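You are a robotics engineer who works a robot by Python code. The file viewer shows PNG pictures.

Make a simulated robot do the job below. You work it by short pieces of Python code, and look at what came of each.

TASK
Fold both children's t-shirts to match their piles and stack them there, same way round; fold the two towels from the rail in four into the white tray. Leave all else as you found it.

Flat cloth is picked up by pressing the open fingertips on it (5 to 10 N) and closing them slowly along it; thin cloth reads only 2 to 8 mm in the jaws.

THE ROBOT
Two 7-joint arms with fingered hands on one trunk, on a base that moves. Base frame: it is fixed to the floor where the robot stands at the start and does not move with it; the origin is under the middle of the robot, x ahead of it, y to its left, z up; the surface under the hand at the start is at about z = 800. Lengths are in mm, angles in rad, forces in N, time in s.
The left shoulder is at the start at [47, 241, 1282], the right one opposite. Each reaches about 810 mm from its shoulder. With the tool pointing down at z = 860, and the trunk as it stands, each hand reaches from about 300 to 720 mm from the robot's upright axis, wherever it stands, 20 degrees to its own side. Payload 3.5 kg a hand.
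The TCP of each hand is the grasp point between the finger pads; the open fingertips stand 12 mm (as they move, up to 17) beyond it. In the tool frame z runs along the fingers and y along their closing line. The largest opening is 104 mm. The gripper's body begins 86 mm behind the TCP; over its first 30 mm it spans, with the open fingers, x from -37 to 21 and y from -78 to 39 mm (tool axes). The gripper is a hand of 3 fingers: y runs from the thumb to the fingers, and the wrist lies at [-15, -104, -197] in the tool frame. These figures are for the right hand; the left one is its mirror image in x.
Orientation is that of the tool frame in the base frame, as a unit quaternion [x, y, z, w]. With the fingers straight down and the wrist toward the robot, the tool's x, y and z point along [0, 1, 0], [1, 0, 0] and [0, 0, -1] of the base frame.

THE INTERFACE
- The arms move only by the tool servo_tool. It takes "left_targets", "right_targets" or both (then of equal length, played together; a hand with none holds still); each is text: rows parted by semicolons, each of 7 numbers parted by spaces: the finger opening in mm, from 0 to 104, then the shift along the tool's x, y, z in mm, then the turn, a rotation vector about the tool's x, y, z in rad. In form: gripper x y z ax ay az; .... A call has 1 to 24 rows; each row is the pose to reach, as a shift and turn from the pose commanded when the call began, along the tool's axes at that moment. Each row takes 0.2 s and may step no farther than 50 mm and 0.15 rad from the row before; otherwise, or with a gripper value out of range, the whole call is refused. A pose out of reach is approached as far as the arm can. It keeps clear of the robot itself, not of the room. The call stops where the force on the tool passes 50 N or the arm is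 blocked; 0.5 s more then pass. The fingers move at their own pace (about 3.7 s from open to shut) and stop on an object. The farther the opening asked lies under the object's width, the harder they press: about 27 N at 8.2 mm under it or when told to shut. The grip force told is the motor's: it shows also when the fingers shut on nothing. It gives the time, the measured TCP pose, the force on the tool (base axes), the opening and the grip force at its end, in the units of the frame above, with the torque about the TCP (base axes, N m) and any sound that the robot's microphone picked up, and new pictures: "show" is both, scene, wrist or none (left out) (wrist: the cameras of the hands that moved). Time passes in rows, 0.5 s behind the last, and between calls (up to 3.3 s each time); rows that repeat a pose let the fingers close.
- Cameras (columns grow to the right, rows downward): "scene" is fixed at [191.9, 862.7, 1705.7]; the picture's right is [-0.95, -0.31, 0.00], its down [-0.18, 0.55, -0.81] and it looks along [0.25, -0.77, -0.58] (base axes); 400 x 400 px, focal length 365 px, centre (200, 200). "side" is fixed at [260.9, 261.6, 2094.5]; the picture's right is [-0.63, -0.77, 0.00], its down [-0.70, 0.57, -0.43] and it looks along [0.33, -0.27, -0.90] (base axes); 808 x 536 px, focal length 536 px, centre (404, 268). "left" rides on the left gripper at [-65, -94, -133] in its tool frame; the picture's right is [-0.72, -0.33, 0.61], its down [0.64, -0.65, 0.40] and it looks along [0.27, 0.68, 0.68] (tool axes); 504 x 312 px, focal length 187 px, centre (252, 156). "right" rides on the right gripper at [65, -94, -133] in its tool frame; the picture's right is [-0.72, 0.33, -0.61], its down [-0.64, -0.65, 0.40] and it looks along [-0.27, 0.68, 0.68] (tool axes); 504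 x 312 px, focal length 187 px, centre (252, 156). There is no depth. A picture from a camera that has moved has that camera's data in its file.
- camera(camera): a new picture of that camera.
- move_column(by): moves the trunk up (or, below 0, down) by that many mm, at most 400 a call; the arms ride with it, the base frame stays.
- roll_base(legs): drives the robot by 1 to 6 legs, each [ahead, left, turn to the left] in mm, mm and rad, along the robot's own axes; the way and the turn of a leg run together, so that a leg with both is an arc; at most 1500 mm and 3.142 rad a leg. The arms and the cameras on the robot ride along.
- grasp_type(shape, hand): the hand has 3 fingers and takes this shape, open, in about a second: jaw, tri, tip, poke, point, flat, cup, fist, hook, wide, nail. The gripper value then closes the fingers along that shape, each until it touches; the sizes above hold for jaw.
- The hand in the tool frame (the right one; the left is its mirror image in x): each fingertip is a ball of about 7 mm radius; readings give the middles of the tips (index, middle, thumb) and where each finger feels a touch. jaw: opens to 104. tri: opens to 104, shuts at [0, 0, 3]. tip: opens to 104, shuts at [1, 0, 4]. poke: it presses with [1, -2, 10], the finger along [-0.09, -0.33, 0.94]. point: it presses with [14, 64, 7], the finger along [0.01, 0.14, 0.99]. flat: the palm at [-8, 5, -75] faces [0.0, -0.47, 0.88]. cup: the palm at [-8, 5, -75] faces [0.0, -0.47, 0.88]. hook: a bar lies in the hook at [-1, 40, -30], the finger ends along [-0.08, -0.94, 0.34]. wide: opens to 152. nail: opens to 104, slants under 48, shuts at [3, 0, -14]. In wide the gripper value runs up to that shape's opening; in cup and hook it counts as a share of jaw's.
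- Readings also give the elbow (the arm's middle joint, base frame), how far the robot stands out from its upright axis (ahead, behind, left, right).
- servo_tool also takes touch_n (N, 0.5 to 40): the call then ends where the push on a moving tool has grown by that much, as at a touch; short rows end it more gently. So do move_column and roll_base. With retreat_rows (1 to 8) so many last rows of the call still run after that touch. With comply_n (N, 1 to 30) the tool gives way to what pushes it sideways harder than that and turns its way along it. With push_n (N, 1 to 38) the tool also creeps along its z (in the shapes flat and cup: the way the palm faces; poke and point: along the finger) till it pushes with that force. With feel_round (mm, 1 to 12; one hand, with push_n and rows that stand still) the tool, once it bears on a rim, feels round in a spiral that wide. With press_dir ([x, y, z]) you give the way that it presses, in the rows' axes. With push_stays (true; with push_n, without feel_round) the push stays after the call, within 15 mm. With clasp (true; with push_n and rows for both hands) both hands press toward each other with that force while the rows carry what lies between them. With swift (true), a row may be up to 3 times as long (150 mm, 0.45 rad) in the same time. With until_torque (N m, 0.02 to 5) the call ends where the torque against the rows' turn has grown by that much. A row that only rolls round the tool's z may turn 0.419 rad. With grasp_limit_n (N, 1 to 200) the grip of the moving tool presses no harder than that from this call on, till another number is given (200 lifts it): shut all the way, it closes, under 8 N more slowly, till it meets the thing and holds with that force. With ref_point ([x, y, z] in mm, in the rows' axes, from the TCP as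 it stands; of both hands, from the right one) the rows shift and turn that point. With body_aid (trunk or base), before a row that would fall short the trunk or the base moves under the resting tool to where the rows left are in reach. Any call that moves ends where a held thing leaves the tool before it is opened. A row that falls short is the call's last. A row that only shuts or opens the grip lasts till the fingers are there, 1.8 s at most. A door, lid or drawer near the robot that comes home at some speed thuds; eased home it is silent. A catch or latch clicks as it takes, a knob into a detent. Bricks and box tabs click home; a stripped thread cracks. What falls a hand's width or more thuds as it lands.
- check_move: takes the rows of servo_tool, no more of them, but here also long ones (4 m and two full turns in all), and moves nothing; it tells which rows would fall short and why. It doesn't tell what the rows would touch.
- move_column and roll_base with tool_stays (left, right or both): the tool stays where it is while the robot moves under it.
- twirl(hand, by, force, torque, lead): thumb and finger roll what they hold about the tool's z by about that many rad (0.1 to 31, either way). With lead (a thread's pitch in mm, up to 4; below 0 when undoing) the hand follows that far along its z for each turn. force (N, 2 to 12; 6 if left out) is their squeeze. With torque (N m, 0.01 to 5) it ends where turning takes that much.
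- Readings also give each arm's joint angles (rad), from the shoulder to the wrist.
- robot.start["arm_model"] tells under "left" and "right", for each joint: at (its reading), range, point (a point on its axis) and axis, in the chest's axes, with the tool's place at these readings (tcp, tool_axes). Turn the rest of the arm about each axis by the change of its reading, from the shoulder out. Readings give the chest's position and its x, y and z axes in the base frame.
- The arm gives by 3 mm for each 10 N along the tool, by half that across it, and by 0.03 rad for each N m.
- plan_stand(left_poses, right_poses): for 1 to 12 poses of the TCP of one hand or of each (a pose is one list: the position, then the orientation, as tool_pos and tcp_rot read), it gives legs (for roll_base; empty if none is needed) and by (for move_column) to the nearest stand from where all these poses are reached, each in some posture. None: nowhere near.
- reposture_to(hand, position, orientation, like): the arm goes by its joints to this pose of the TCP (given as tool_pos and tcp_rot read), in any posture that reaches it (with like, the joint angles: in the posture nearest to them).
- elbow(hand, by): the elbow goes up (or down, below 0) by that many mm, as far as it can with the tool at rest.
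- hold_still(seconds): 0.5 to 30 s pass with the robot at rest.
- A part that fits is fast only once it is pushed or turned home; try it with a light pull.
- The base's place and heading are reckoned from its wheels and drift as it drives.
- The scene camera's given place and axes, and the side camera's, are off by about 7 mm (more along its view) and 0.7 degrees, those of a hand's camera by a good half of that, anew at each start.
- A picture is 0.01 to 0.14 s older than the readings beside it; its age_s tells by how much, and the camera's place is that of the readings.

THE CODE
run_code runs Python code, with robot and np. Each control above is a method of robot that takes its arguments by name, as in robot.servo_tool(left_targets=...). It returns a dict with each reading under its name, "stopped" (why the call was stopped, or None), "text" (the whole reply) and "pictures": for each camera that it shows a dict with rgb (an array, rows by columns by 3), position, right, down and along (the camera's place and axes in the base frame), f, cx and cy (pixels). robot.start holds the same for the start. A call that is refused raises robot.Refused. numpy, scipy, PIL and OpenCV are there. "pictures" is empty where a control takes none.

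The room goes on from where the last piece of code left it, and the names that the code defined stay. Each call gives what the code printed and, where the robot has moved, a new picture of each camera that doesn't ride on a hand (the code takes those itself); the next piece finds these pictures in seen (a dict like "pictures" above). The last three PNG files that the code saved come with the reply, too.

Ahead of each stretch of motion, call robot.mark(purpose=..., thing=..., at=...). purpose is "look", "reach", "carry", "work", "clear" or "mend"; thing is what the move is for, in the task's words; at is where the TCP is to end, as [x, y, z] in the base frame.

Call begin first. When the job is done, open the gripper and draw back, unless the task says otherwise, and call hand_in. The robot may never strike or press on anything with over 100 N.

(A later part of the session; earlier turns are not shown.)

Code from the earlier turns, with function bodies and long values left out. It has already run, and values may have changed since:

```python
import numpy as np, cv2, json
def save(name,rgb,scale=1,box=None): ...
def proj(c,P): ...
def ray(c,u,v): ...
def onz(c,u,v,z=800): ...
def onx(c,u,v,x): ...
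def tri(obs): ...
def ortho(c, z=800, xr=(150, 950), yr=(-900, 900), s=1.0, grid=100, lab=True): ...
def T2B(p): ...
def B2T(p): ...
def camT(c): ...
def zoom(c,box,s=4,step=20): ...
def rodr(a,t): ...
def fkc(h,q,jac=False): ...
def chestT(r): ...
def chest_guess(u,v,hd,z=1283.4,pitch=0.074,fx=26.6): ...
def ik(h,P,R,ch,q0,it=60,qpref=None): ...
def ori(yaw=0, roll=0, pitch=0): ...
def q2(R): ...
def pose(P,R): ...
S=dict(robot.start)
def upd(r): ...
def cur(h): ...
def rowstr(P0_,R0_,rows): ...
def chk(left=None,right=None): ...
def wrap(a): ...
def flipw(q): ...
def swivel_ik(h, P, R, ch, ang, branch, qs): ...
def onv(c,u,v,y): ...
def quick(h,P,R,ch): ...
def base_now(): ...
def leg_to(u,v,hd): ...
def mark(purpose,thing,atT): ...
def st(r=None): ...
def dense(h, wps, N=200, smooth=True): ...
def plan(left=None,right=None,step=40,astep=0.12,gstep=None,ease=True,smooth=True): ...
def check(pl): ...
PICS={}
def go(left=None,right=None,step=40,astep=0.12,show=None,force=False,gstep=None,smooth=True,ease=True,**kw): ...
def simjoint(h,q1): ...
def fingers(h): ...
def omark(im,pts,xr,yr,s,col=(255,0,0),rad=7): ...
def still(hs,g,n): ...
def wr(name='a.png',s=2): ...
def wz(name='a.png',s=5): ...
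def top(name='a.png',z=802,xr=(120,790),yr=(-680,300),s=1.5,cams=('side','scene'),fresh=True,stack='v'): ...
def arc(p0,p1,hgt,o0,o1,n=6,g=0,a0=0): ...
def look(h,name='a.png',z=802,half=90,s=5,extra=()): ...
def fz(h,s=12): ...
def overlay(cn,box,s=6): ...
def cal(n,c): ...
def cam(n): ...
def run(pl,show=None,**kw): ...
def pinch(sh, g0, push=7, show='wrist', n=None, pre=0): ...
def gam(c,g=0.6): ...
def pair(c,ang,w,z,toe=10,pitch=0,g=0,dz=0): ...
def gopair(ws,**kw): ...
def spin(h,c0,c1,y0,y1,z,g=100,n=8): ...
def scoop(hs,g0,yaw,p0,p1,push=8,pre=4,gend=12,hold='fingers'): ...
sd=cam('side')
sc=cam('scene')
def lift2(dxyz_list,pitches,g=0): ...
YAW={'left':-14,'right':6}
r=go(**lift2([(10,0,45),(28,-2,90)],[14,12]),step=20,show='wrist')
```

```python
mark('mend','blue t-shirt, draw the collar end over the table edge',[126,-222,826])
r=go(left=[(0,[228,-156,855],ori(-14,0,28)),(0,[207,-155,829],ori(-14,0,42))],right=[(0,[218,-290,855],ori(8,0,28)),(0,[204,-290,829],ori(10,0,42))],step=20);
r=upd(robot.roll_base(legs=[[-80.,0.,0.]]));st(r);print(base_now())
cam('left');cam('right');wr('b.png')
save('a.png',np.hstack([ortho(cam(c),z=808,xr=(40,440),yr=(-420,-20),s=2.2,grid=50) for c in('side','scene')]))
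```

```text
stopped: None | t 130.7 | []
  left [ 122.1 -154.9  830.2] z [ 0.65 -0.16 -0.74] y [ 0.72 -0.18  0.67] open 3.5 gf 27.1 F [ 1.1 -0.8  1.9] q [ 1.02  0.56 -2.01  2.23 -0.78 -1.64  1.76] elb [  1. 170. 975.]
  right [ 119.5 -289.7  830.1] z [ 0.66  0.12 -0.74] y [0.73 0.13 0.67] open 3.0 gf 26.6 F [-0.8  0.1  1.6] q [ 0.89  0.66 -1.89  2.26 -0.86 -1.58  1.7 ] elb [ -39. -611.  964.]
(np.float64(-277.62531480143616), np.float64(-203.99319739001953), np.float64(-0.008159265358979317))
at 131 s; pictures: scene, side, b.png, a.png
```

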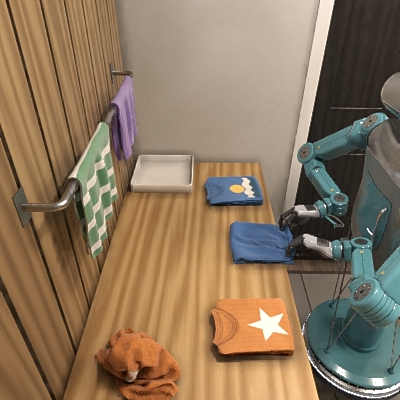

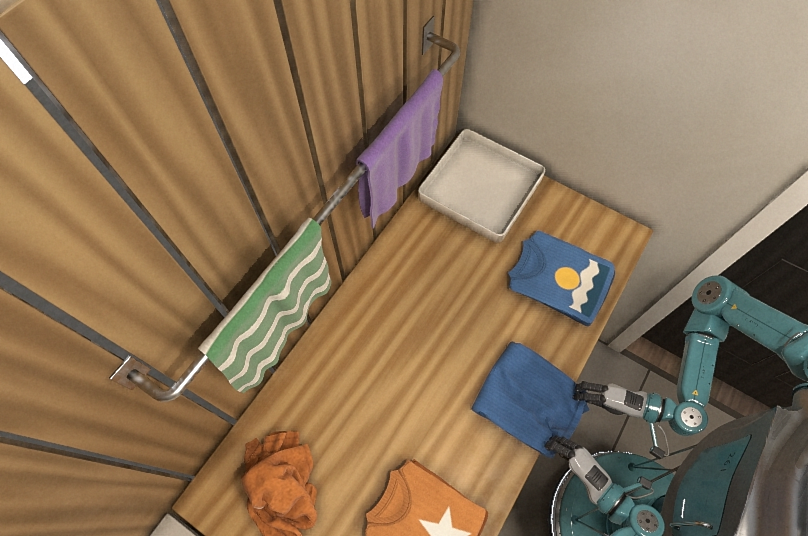

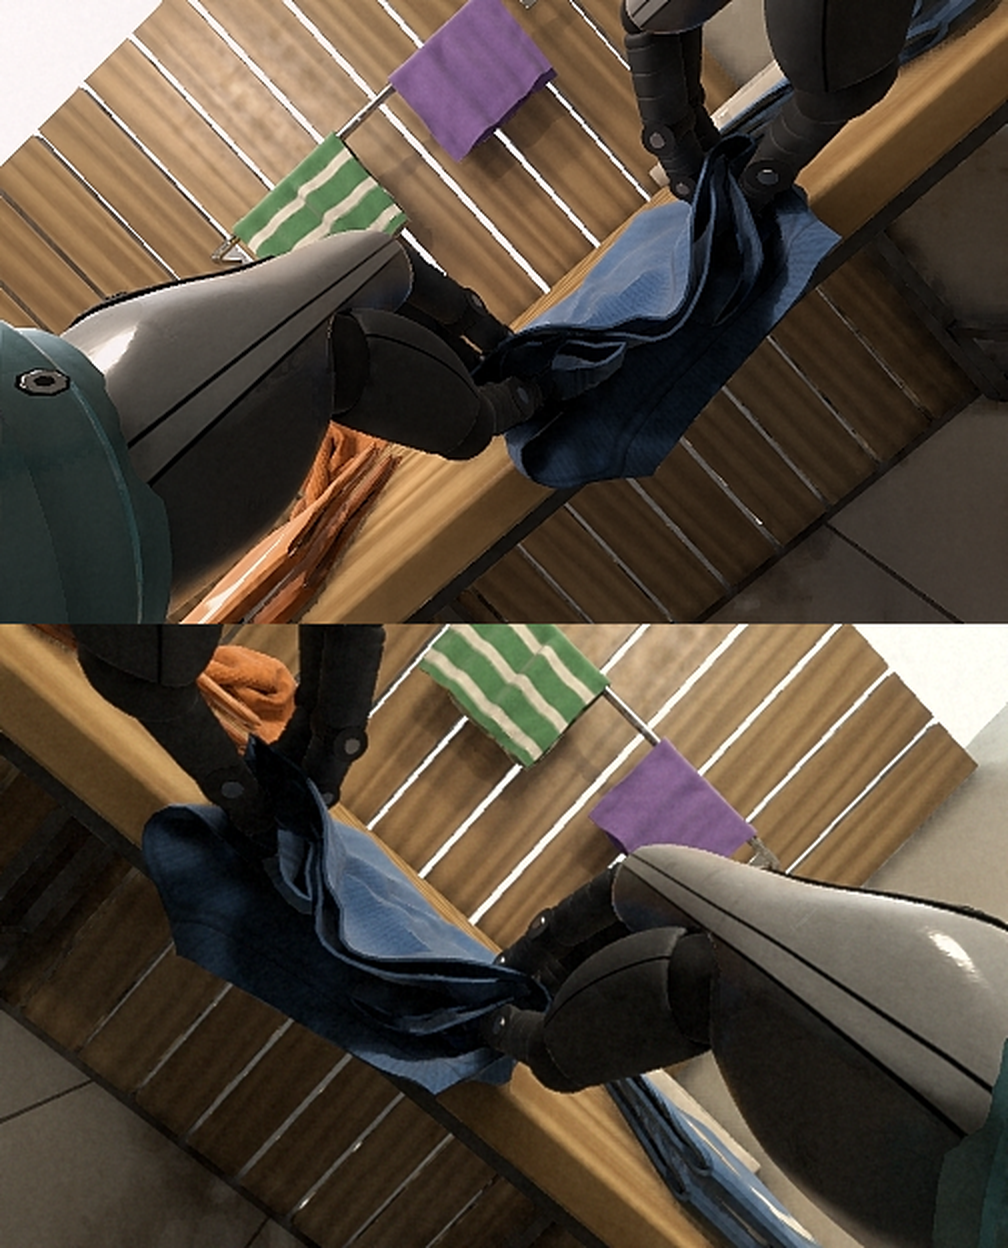

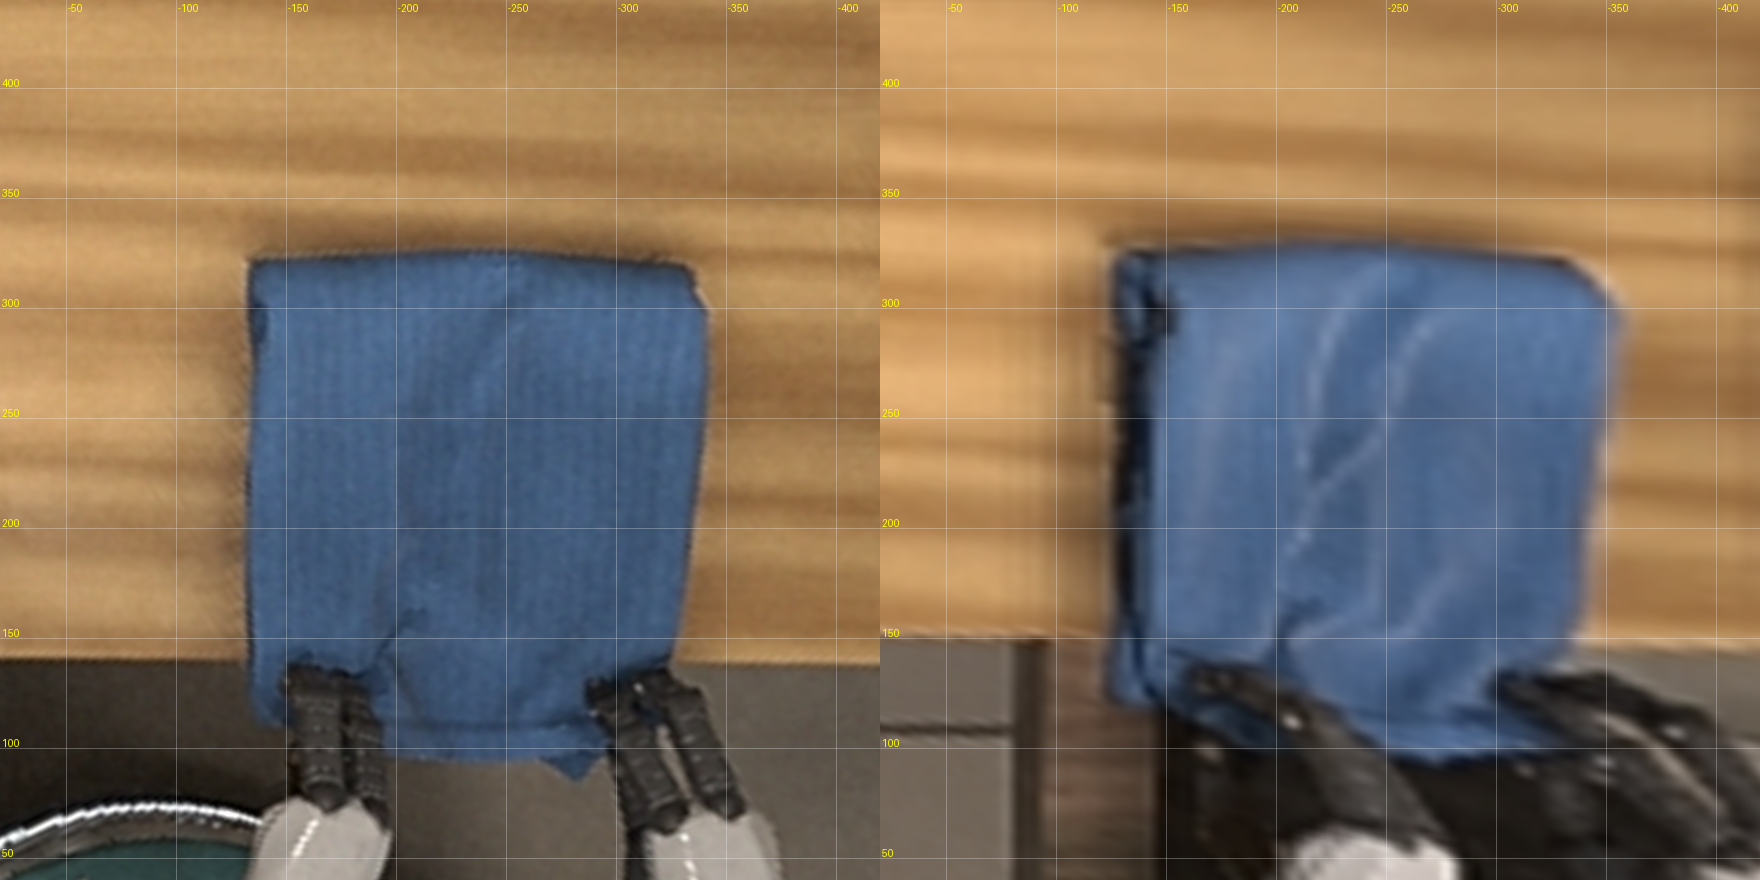

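```python
mark('mend','blue t-shirt, clamp the collar corners',[100,-226,806])
Lw=[(22,[114,-153,831],ori(-14,0,44)),(44,[82,-146,826],ori(-17,0,50)),(58,[78,-140,806],ori(-18,0,55)),(58,[98,-146,806],ori(-18,0,55))]
Rw=[(22,[111,-291,831],ori(10,0,44)),(44,[78,-299,826],ori(13,0,50)),(58,[74,-308,806],ori(14,0,55)),(58,[95,-303,806],ori(14,0,55))]
r=go(left=Lw,right=Rw,step=18,gstep=6,show='wrist');st(r)
save('b.png',np.vstack([gam(PICS['left'],.75)['rgb'],gam(PICS['right'],.75)['rgb']]),2)
save('a.png',np.hstack([omark(ortho(cam(c),z=802,xr=(40,440),yr=(-420,-20),s=2.2,grid=50),list(fingers('left'))+list(fingers('right')),(40,440),(-420,-20),2.2) for c in('side','scene')]))
```

```text
stopped: None | t 134.2 | []
  left [ 100.1 -145.9  805.1] z [ 0.78 -0.25 -0.57] y [ 0.55 -0.18  0.82] open 56.5 gf 0.1 F [ 1.1 -0.8  1.8] q [ 0.86  0.6  -2.07  2.04 -1.22 -1.58  1.9 ] elb [-38. 182. 949.]
  right [  97.6 -303.   805.2] z [ 0.79  0.2  -0.58] y [0.56 0.14 0.82] open 56.2 gf 0.0 F [-0.8  0.6  1.1] q [ 0.81  0.68 -2.03  2.07 -1.26 -1.58  1.91] elb [ -62. -618.  952.]
at 135 s; pictures: scene, side, b.png, a.png
```

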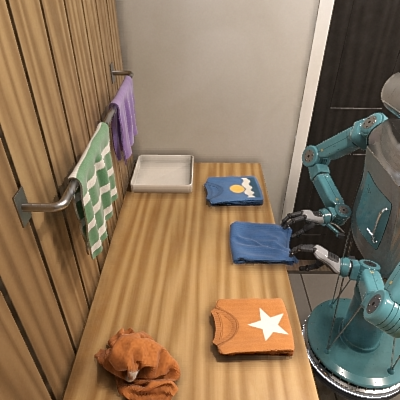

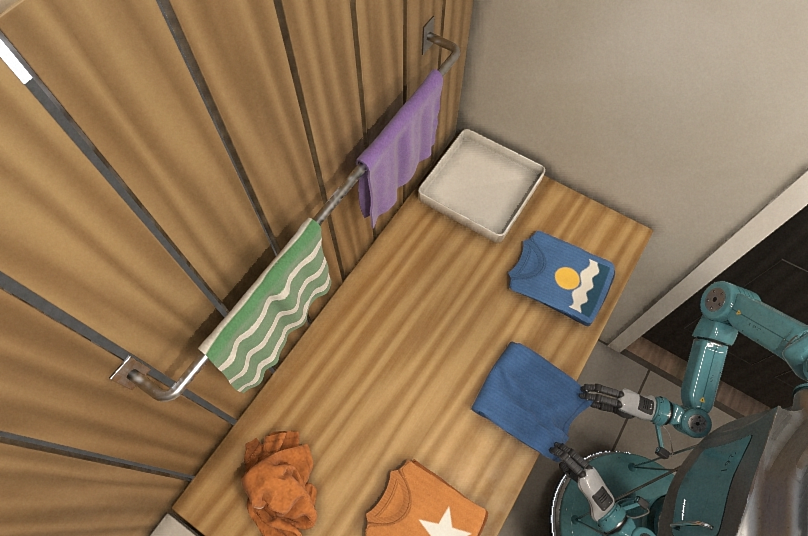

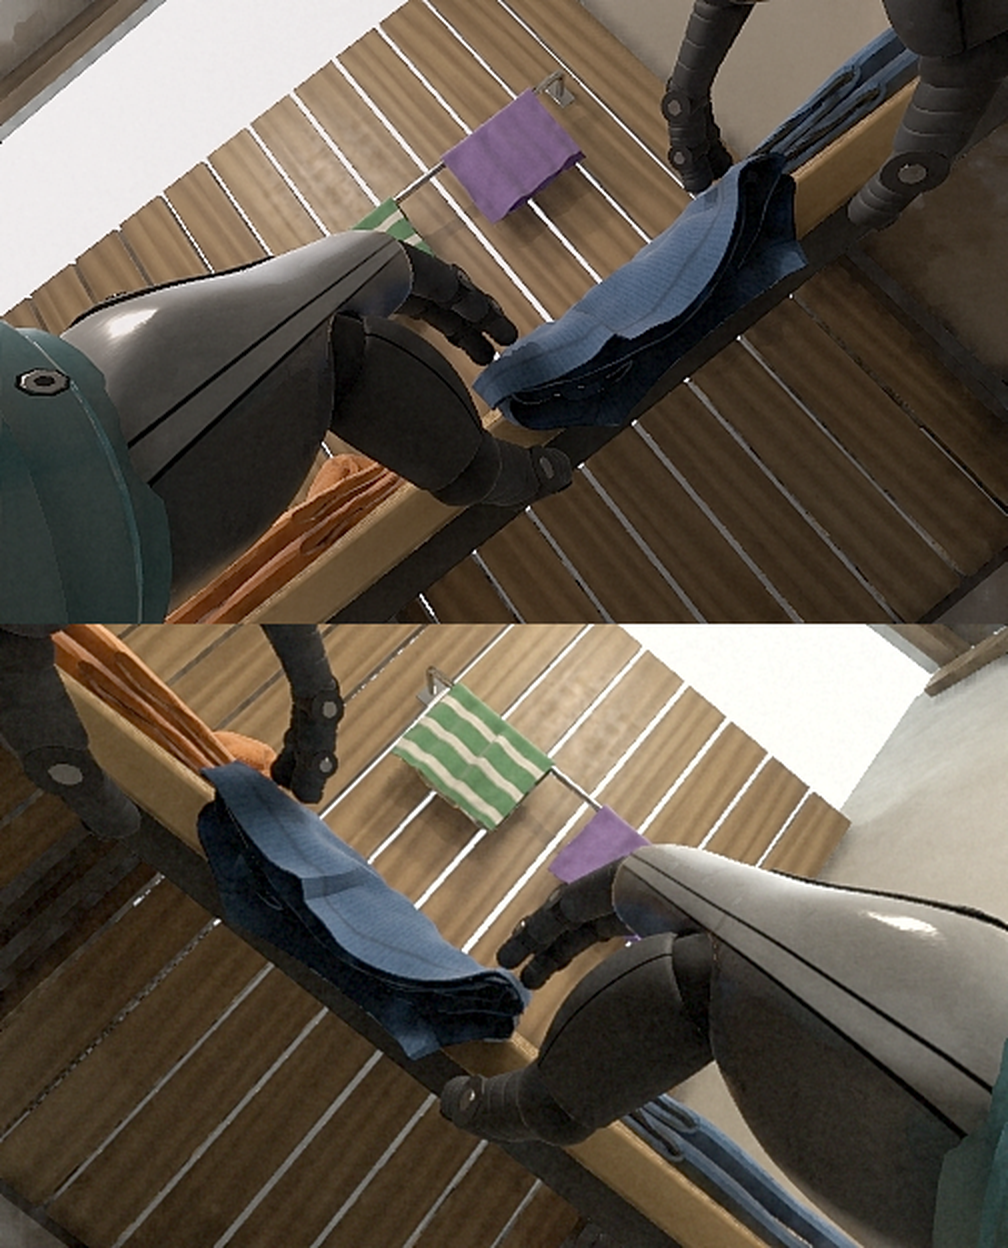

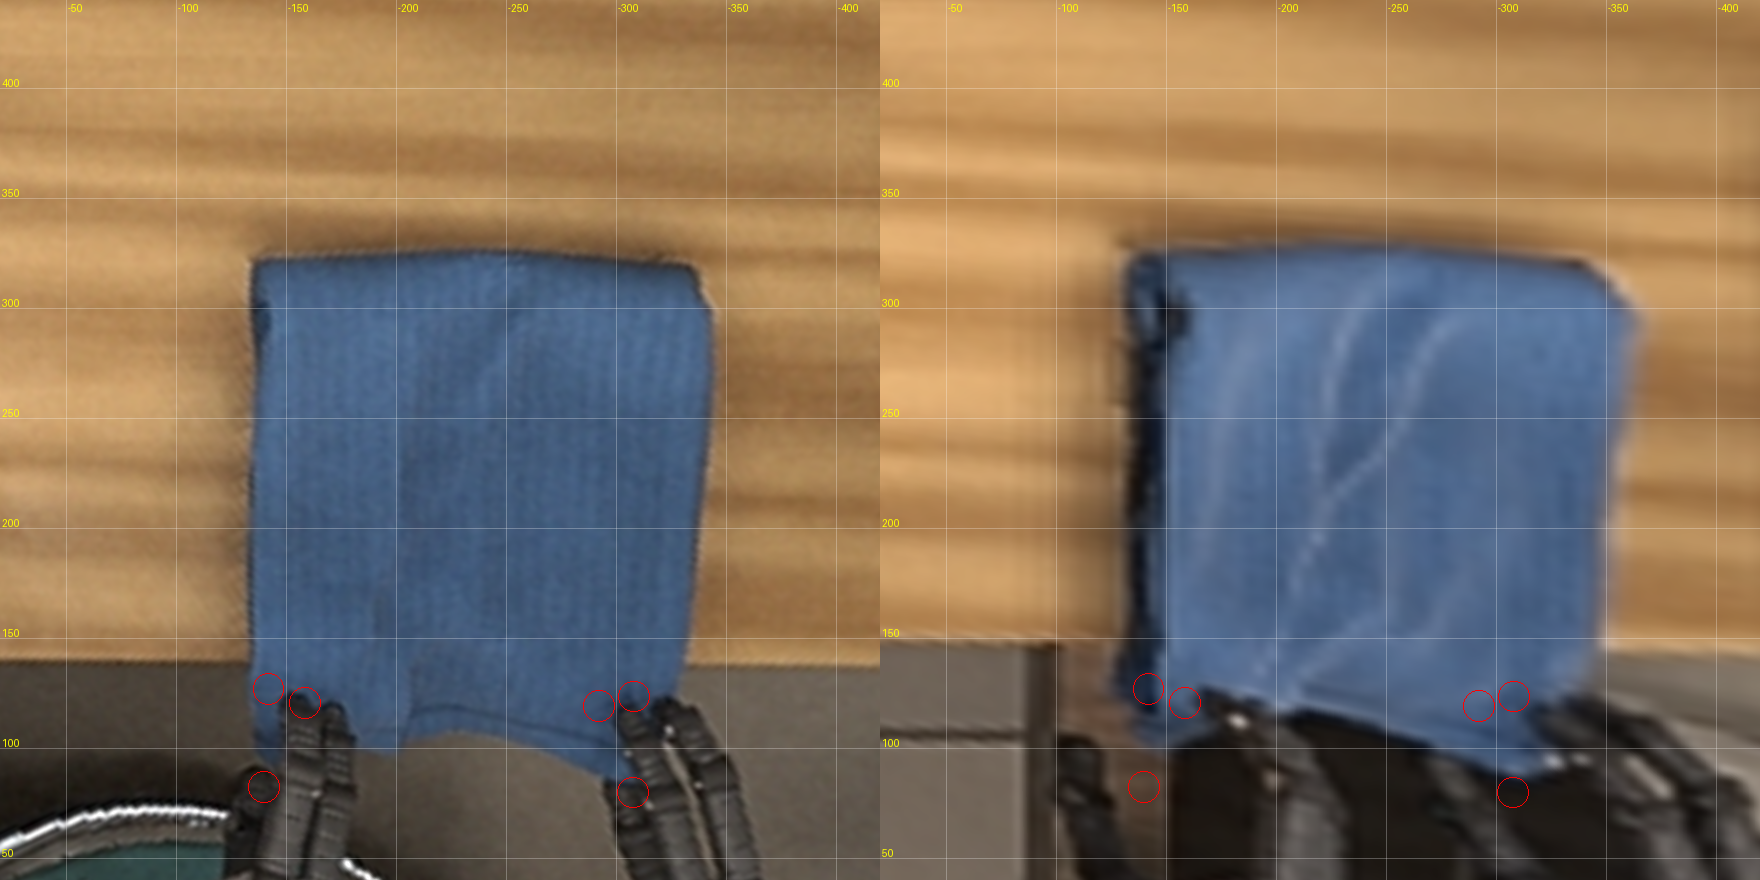

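```python
Lw=[(58,[131,-156,805],ori(-18,0,55))];Rw=[(58,[130,-296,805],ori(14,0,55))]
r=go(left=Lw,right=Rw,step=14)
r=go(left=[(16,[131,-156,808],ori(-18,0,55)),(0,[131,-156,810],ori(-18,0,55))],right=[(16,[130,-296,808],ori(14,0,55)),(0,[130,-296,810],ori(14,0,55))],gstep=5,ease=False,show='wrist');st(r)
save('c.png',np.hstack([zoom(gam(PICS['left'],.6),(210,40,430,260),4,0),zoom(gam(PICS['right'],.6),(74,40,294,260),4,0)]))
```

```text
stopped: None | t 141.3 | []
  left [ 130.9 -156.6  810.8] z [ 0.78 -0.26 -0.57] y [ 0.54 -0.18  0.82] open 10.4 gf 27.5 F [ 1.9 -1.6  5.2] q [ 0.92  0.58 -2.03  2.   -1.15 -1.52  1.92] elb [-22. 175. 957.]
  right [ 130.2 -295.3  811. ] z [ 0.79  0.2  -0.57] y [0.55 0.14 0.82] open 9.8 gf 26.7 F [-0.1  1.6  4.5] q [ 0.87  0.67 -1.99  2.04 -1.19 -1.52  1.93] elb [ -46. -615.  960.]
at 142 s; pictures: scene, side, c.png
```

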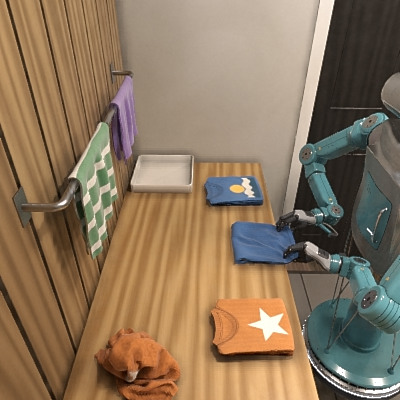

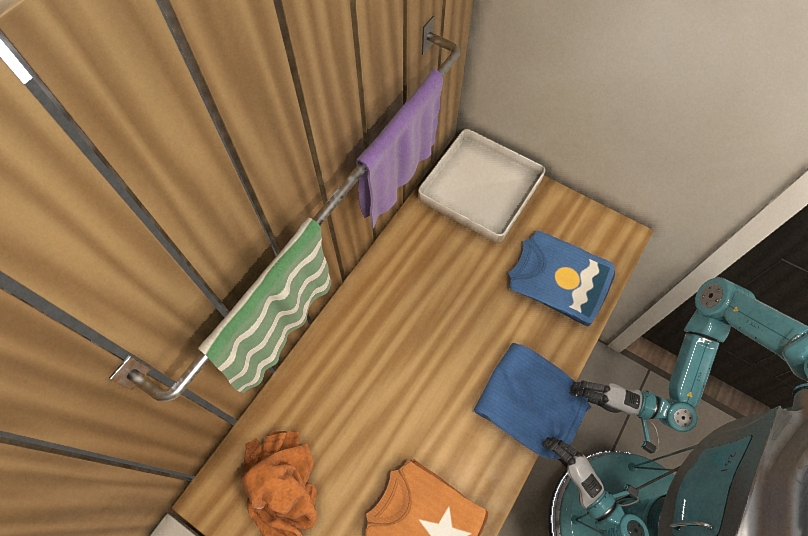

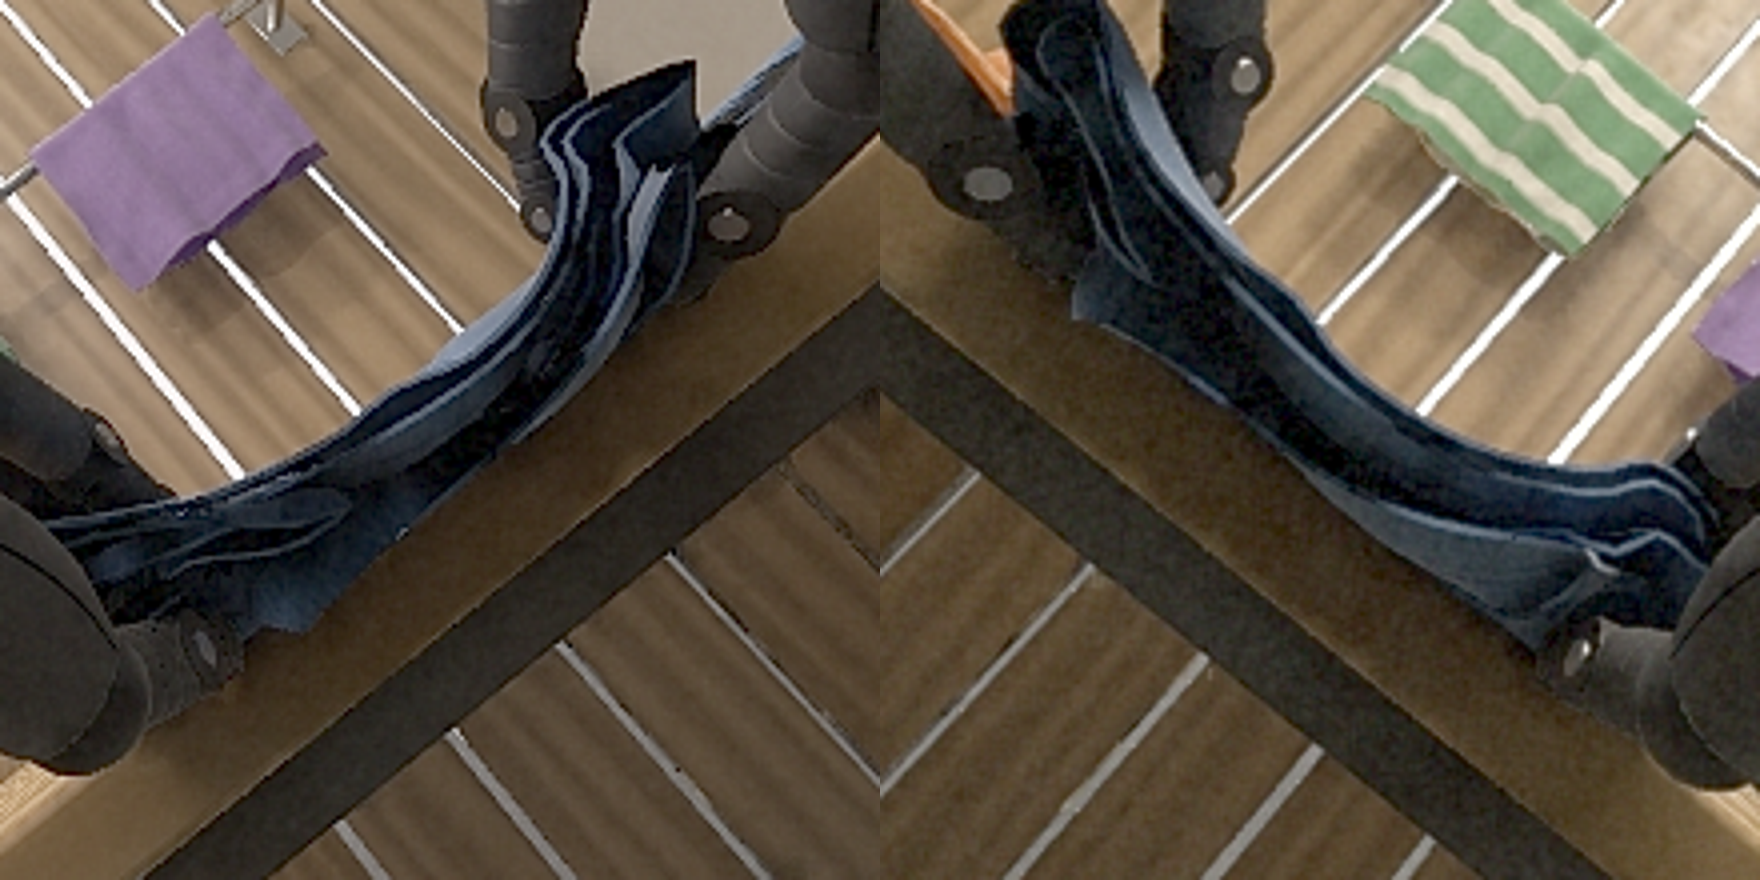

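```python
YAW={'left':-16,'right':12}
mark('carry','blue t-shirt',[160,-226,900])
r=go(**lift2([(6,0,40),(30,0,92)],[48,30]),step=18,show='wrist');st(r)
save('b.png',np.vstack([gam(PICS['left'],.75)['rgb'],gam(PICS['right'],.75)['rgb']]),2)
```

```text
stopped: None | t 144.0 | []
  left [ 161.2 -156.2  902.2] z [ 0.48 -0.14 -0.87] y [ 0.83 -0.24  0.5 ] open 9.0 gf 27.9 F [ 0.7 -1.5  0.9] q [ 1.19  0.63 -1.68  2.42 -0.21 -1.55  1.51] elb [  26.  187. 1024.]
  right [ 159.7 -296.1  902.5] z [ 0.49  0.11 -0.87] y [0.85 0.17 0.5 ] open 5.7 gf 26.6 F [-0.3  0.9  1.6] q [ 1.15  0.73 -1.65  2.47 -0.24 -1.55  1.51] elb [  -0. -629. 1024.]
at 145 s; pictures: scene, side, b.png
```

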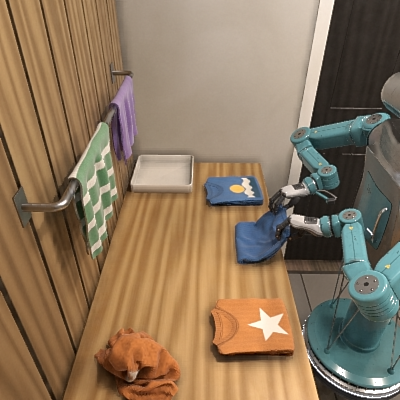

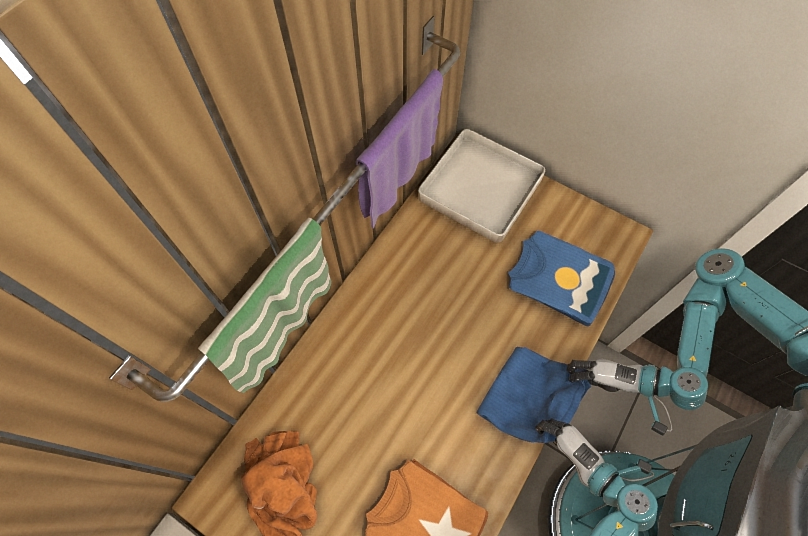

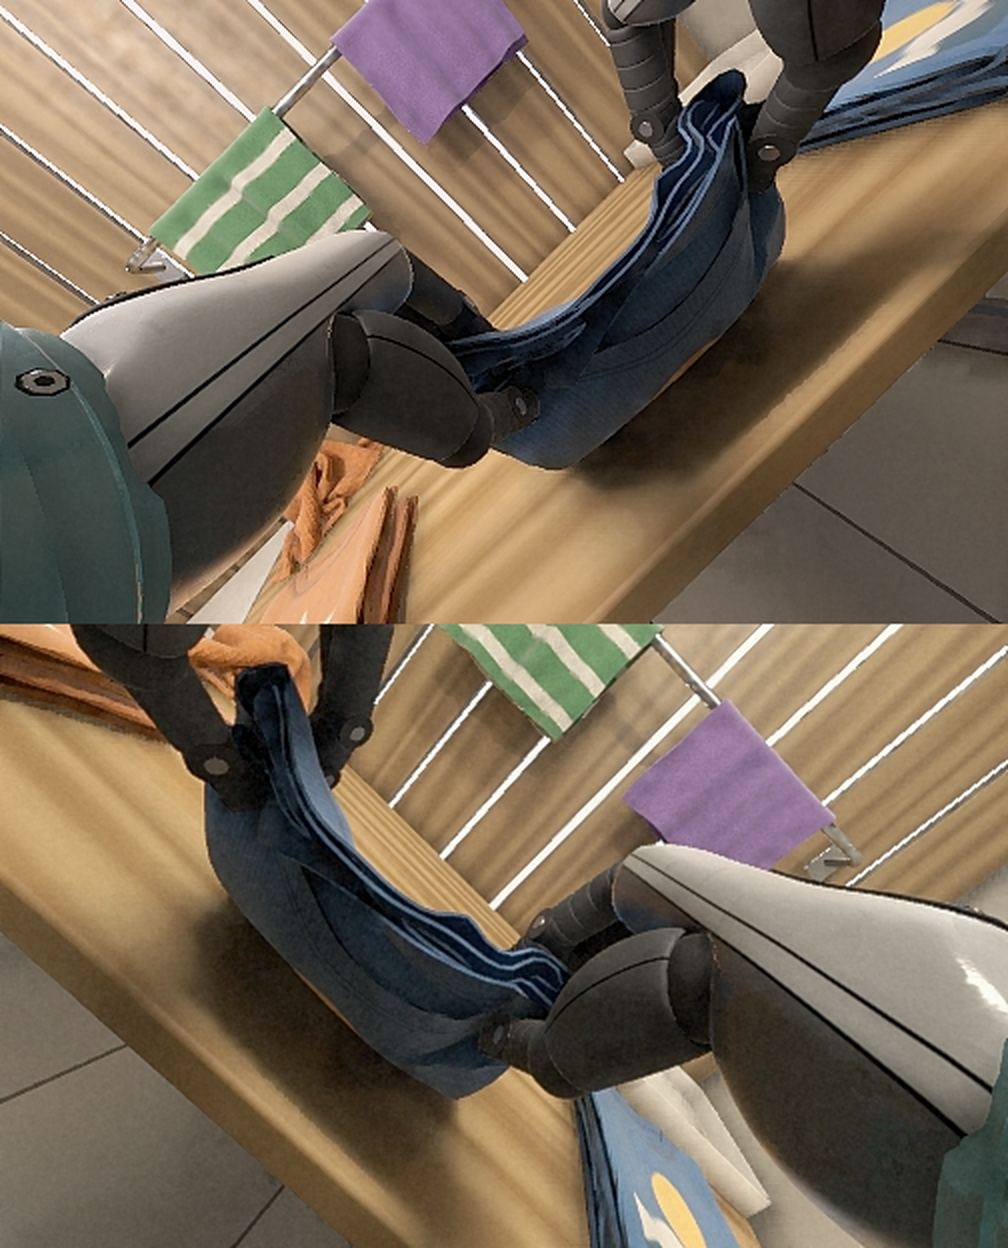

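```python
mark('carry','blue t-shirt',[215,-226,1075])
r=gopair([pair((195,-226),0,141,990,14,20),pair((215,-226),0,141,1072,14,14)],step=28);st(r)
r=upd(robot.roll_base(legs=[leg_to(-185,-215,-20)]));st(r);print(base_now())
cam('left');cam('right');wr('b.png')
near=pair((186,-565),4.5,141,1060,14,12)
path=[near,pair((190,-565),4.5,141,1020,14,8),pair((290,-557),4.5,141,985,14,0),pair((368,-551),4.5,141,862,14,-10)]
print(check(plan(left=[w[0] for w in path],right=[w[1] for w in path])))
ch=chestT(S);q=np.array(S['right_joint angles'])
for w in path:
    q,e,_,pts=ik('right',w[1][1],w[1][2],ch,q,it=12);print(q,e,pts[3].round())
```

```text
stopped: None | t 147.7 | []
  left [ 215.8 -155.9 1072.1] z [ 0.23 -0.06 -0.97] y [ 0.94 -0.24  0.24] open 7.9 gf 27.3 F [-0.1 -1.3  0. ] q [ 1.64  0.53 -1.18  2.2   0.82 -1.68  1.24] elb [  78.  160. 1145.]
  right [ 214.9 -295.1 1071.6] z [ 0.24  0.06 -0.97] y [0.94 0.24 0.24] open 4.1 gf 27.3 F [-0.1  0.9 -0.4] q [ 1.67  0.66 -1.2   2.25  0.88 -1.59  1.21] elb [  53. -612. 1154.]
stopped: None | t 149.5 | []
  left [ 298.  -329.3 1072. ] z [ 0.2  -0.13 -0.97] y [ 0.81 -0.53  0.24] open 7.9 gf 26.7 F [-0.  -1.4  0. ] q [ 1.64  0.53 -1.18  2.2   0.82 -1.68  1.24] elb [ 271.   13. 1145.]
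  right [ 252.  -461.5 1072. ] z [ 0.24 -0.02 -0.97] y [ 0.97 -0.08  0.24] open 4.1 gf 26.5 F [ 0.   1.  -0.2] q [ 1.67  0.66 -1.2   2.25  0.88 -1.59  1.21] elb [  -4. -709. 1154.]
(np.float64(-187.4258751186856), np.float64(-217.633984790967), np.float64(-0.33715926535897933))
every row is in reach
[ 1.51  1.34 -1.07  2.08  1.6  -0.99  0.09] 1.4578523008920983e-06 [-197. -773. 1154.]
[ 1.46  1.3  -1.12  2.06  1.53 -0.99  0.1 ] 1.8056699835004788e-05 [-186. -772. 1145.]
[ 1.52  0.88 -1.19  1.62  1.42 -1.14  0.04] 8.845124095806404e-07 [ -64. -743. 1126.]
[ 1.46  0.45 -1.3   0.93  1.39 -1.08 -0.24] 4.084069754578617e-06 [  34. -661. 1091.]
at 151 s; pictures: scene, side, b.png
```

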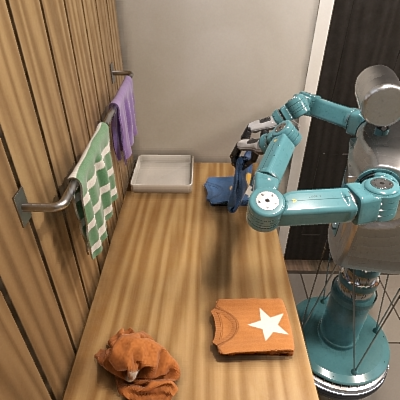

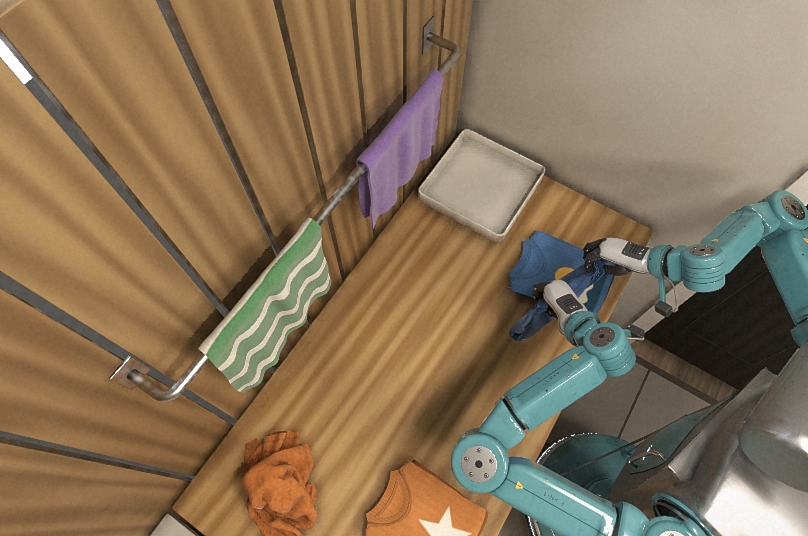

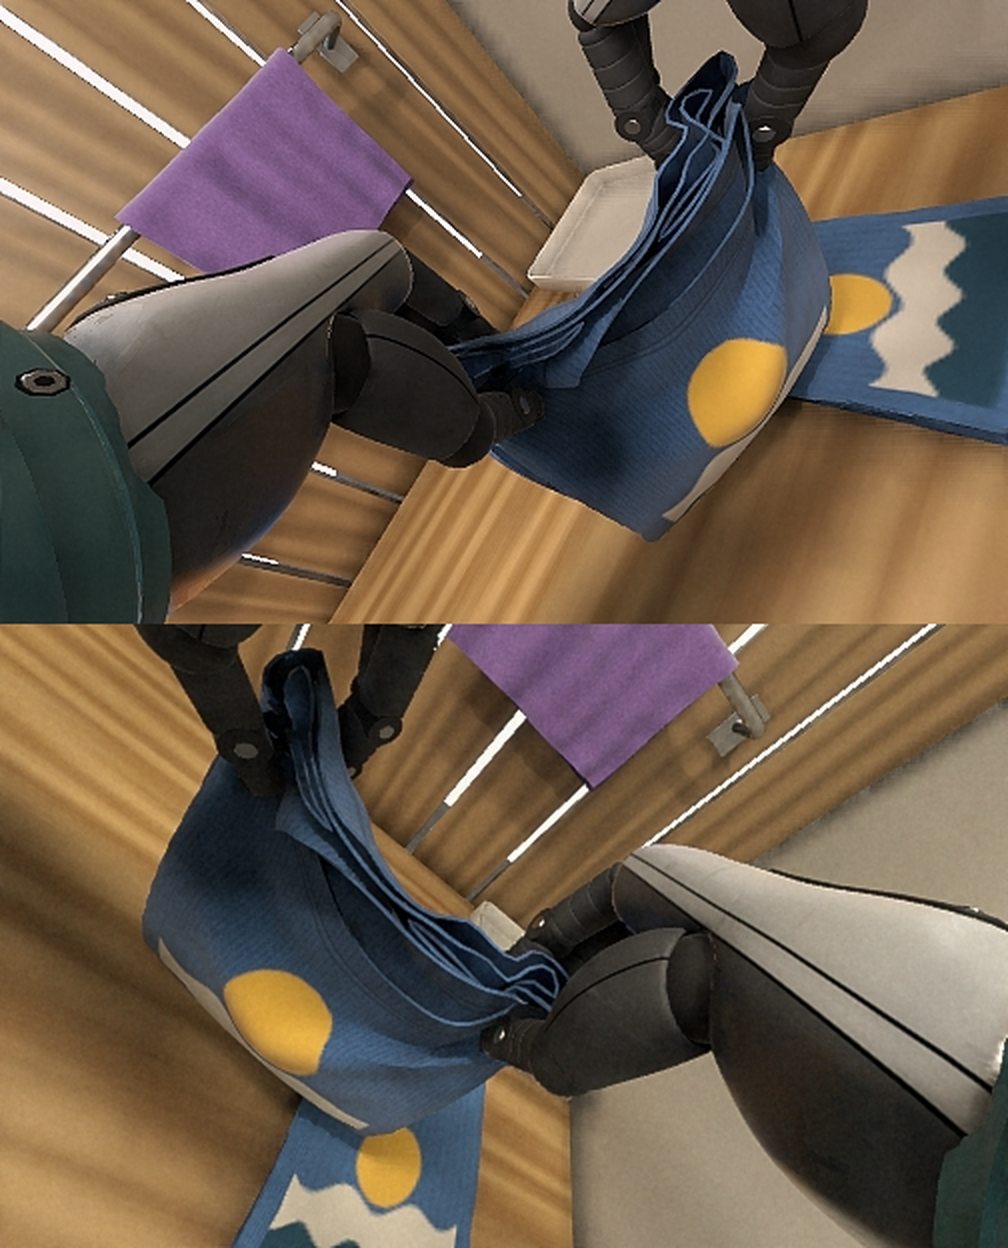

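```python
mark('carry','blue t-shirt',[186,-565,1062])
r=gopair([pair((215,-505),-4,141,1070,14,13)],step=30);print(B2T(S['right_elbow']))
if B2T(S['right_elbow'])[1]>-765:
    r=gopair([pair((190,-563),4.5,141,1062,14,12)],step=25,show='wrist');st(r)
wr('b.png')
kw=dict(z=828,xr=(100,470),yr=(-740,-400),s=2.6,grid=20)
save('a.png',np.hstack([ortho(PICS['left'],**kw),ortho(PICS['right'],**kw)]))
save('c.png',np.hstack([overlay('side',(500,220,680,360),5),overlay('scene',(190,90,330,230),5)]))
```

```text
[-145.95 -769.56 1147.  ]
at 154 s; pictures: scene, side, b.png, a.png, c.png
```

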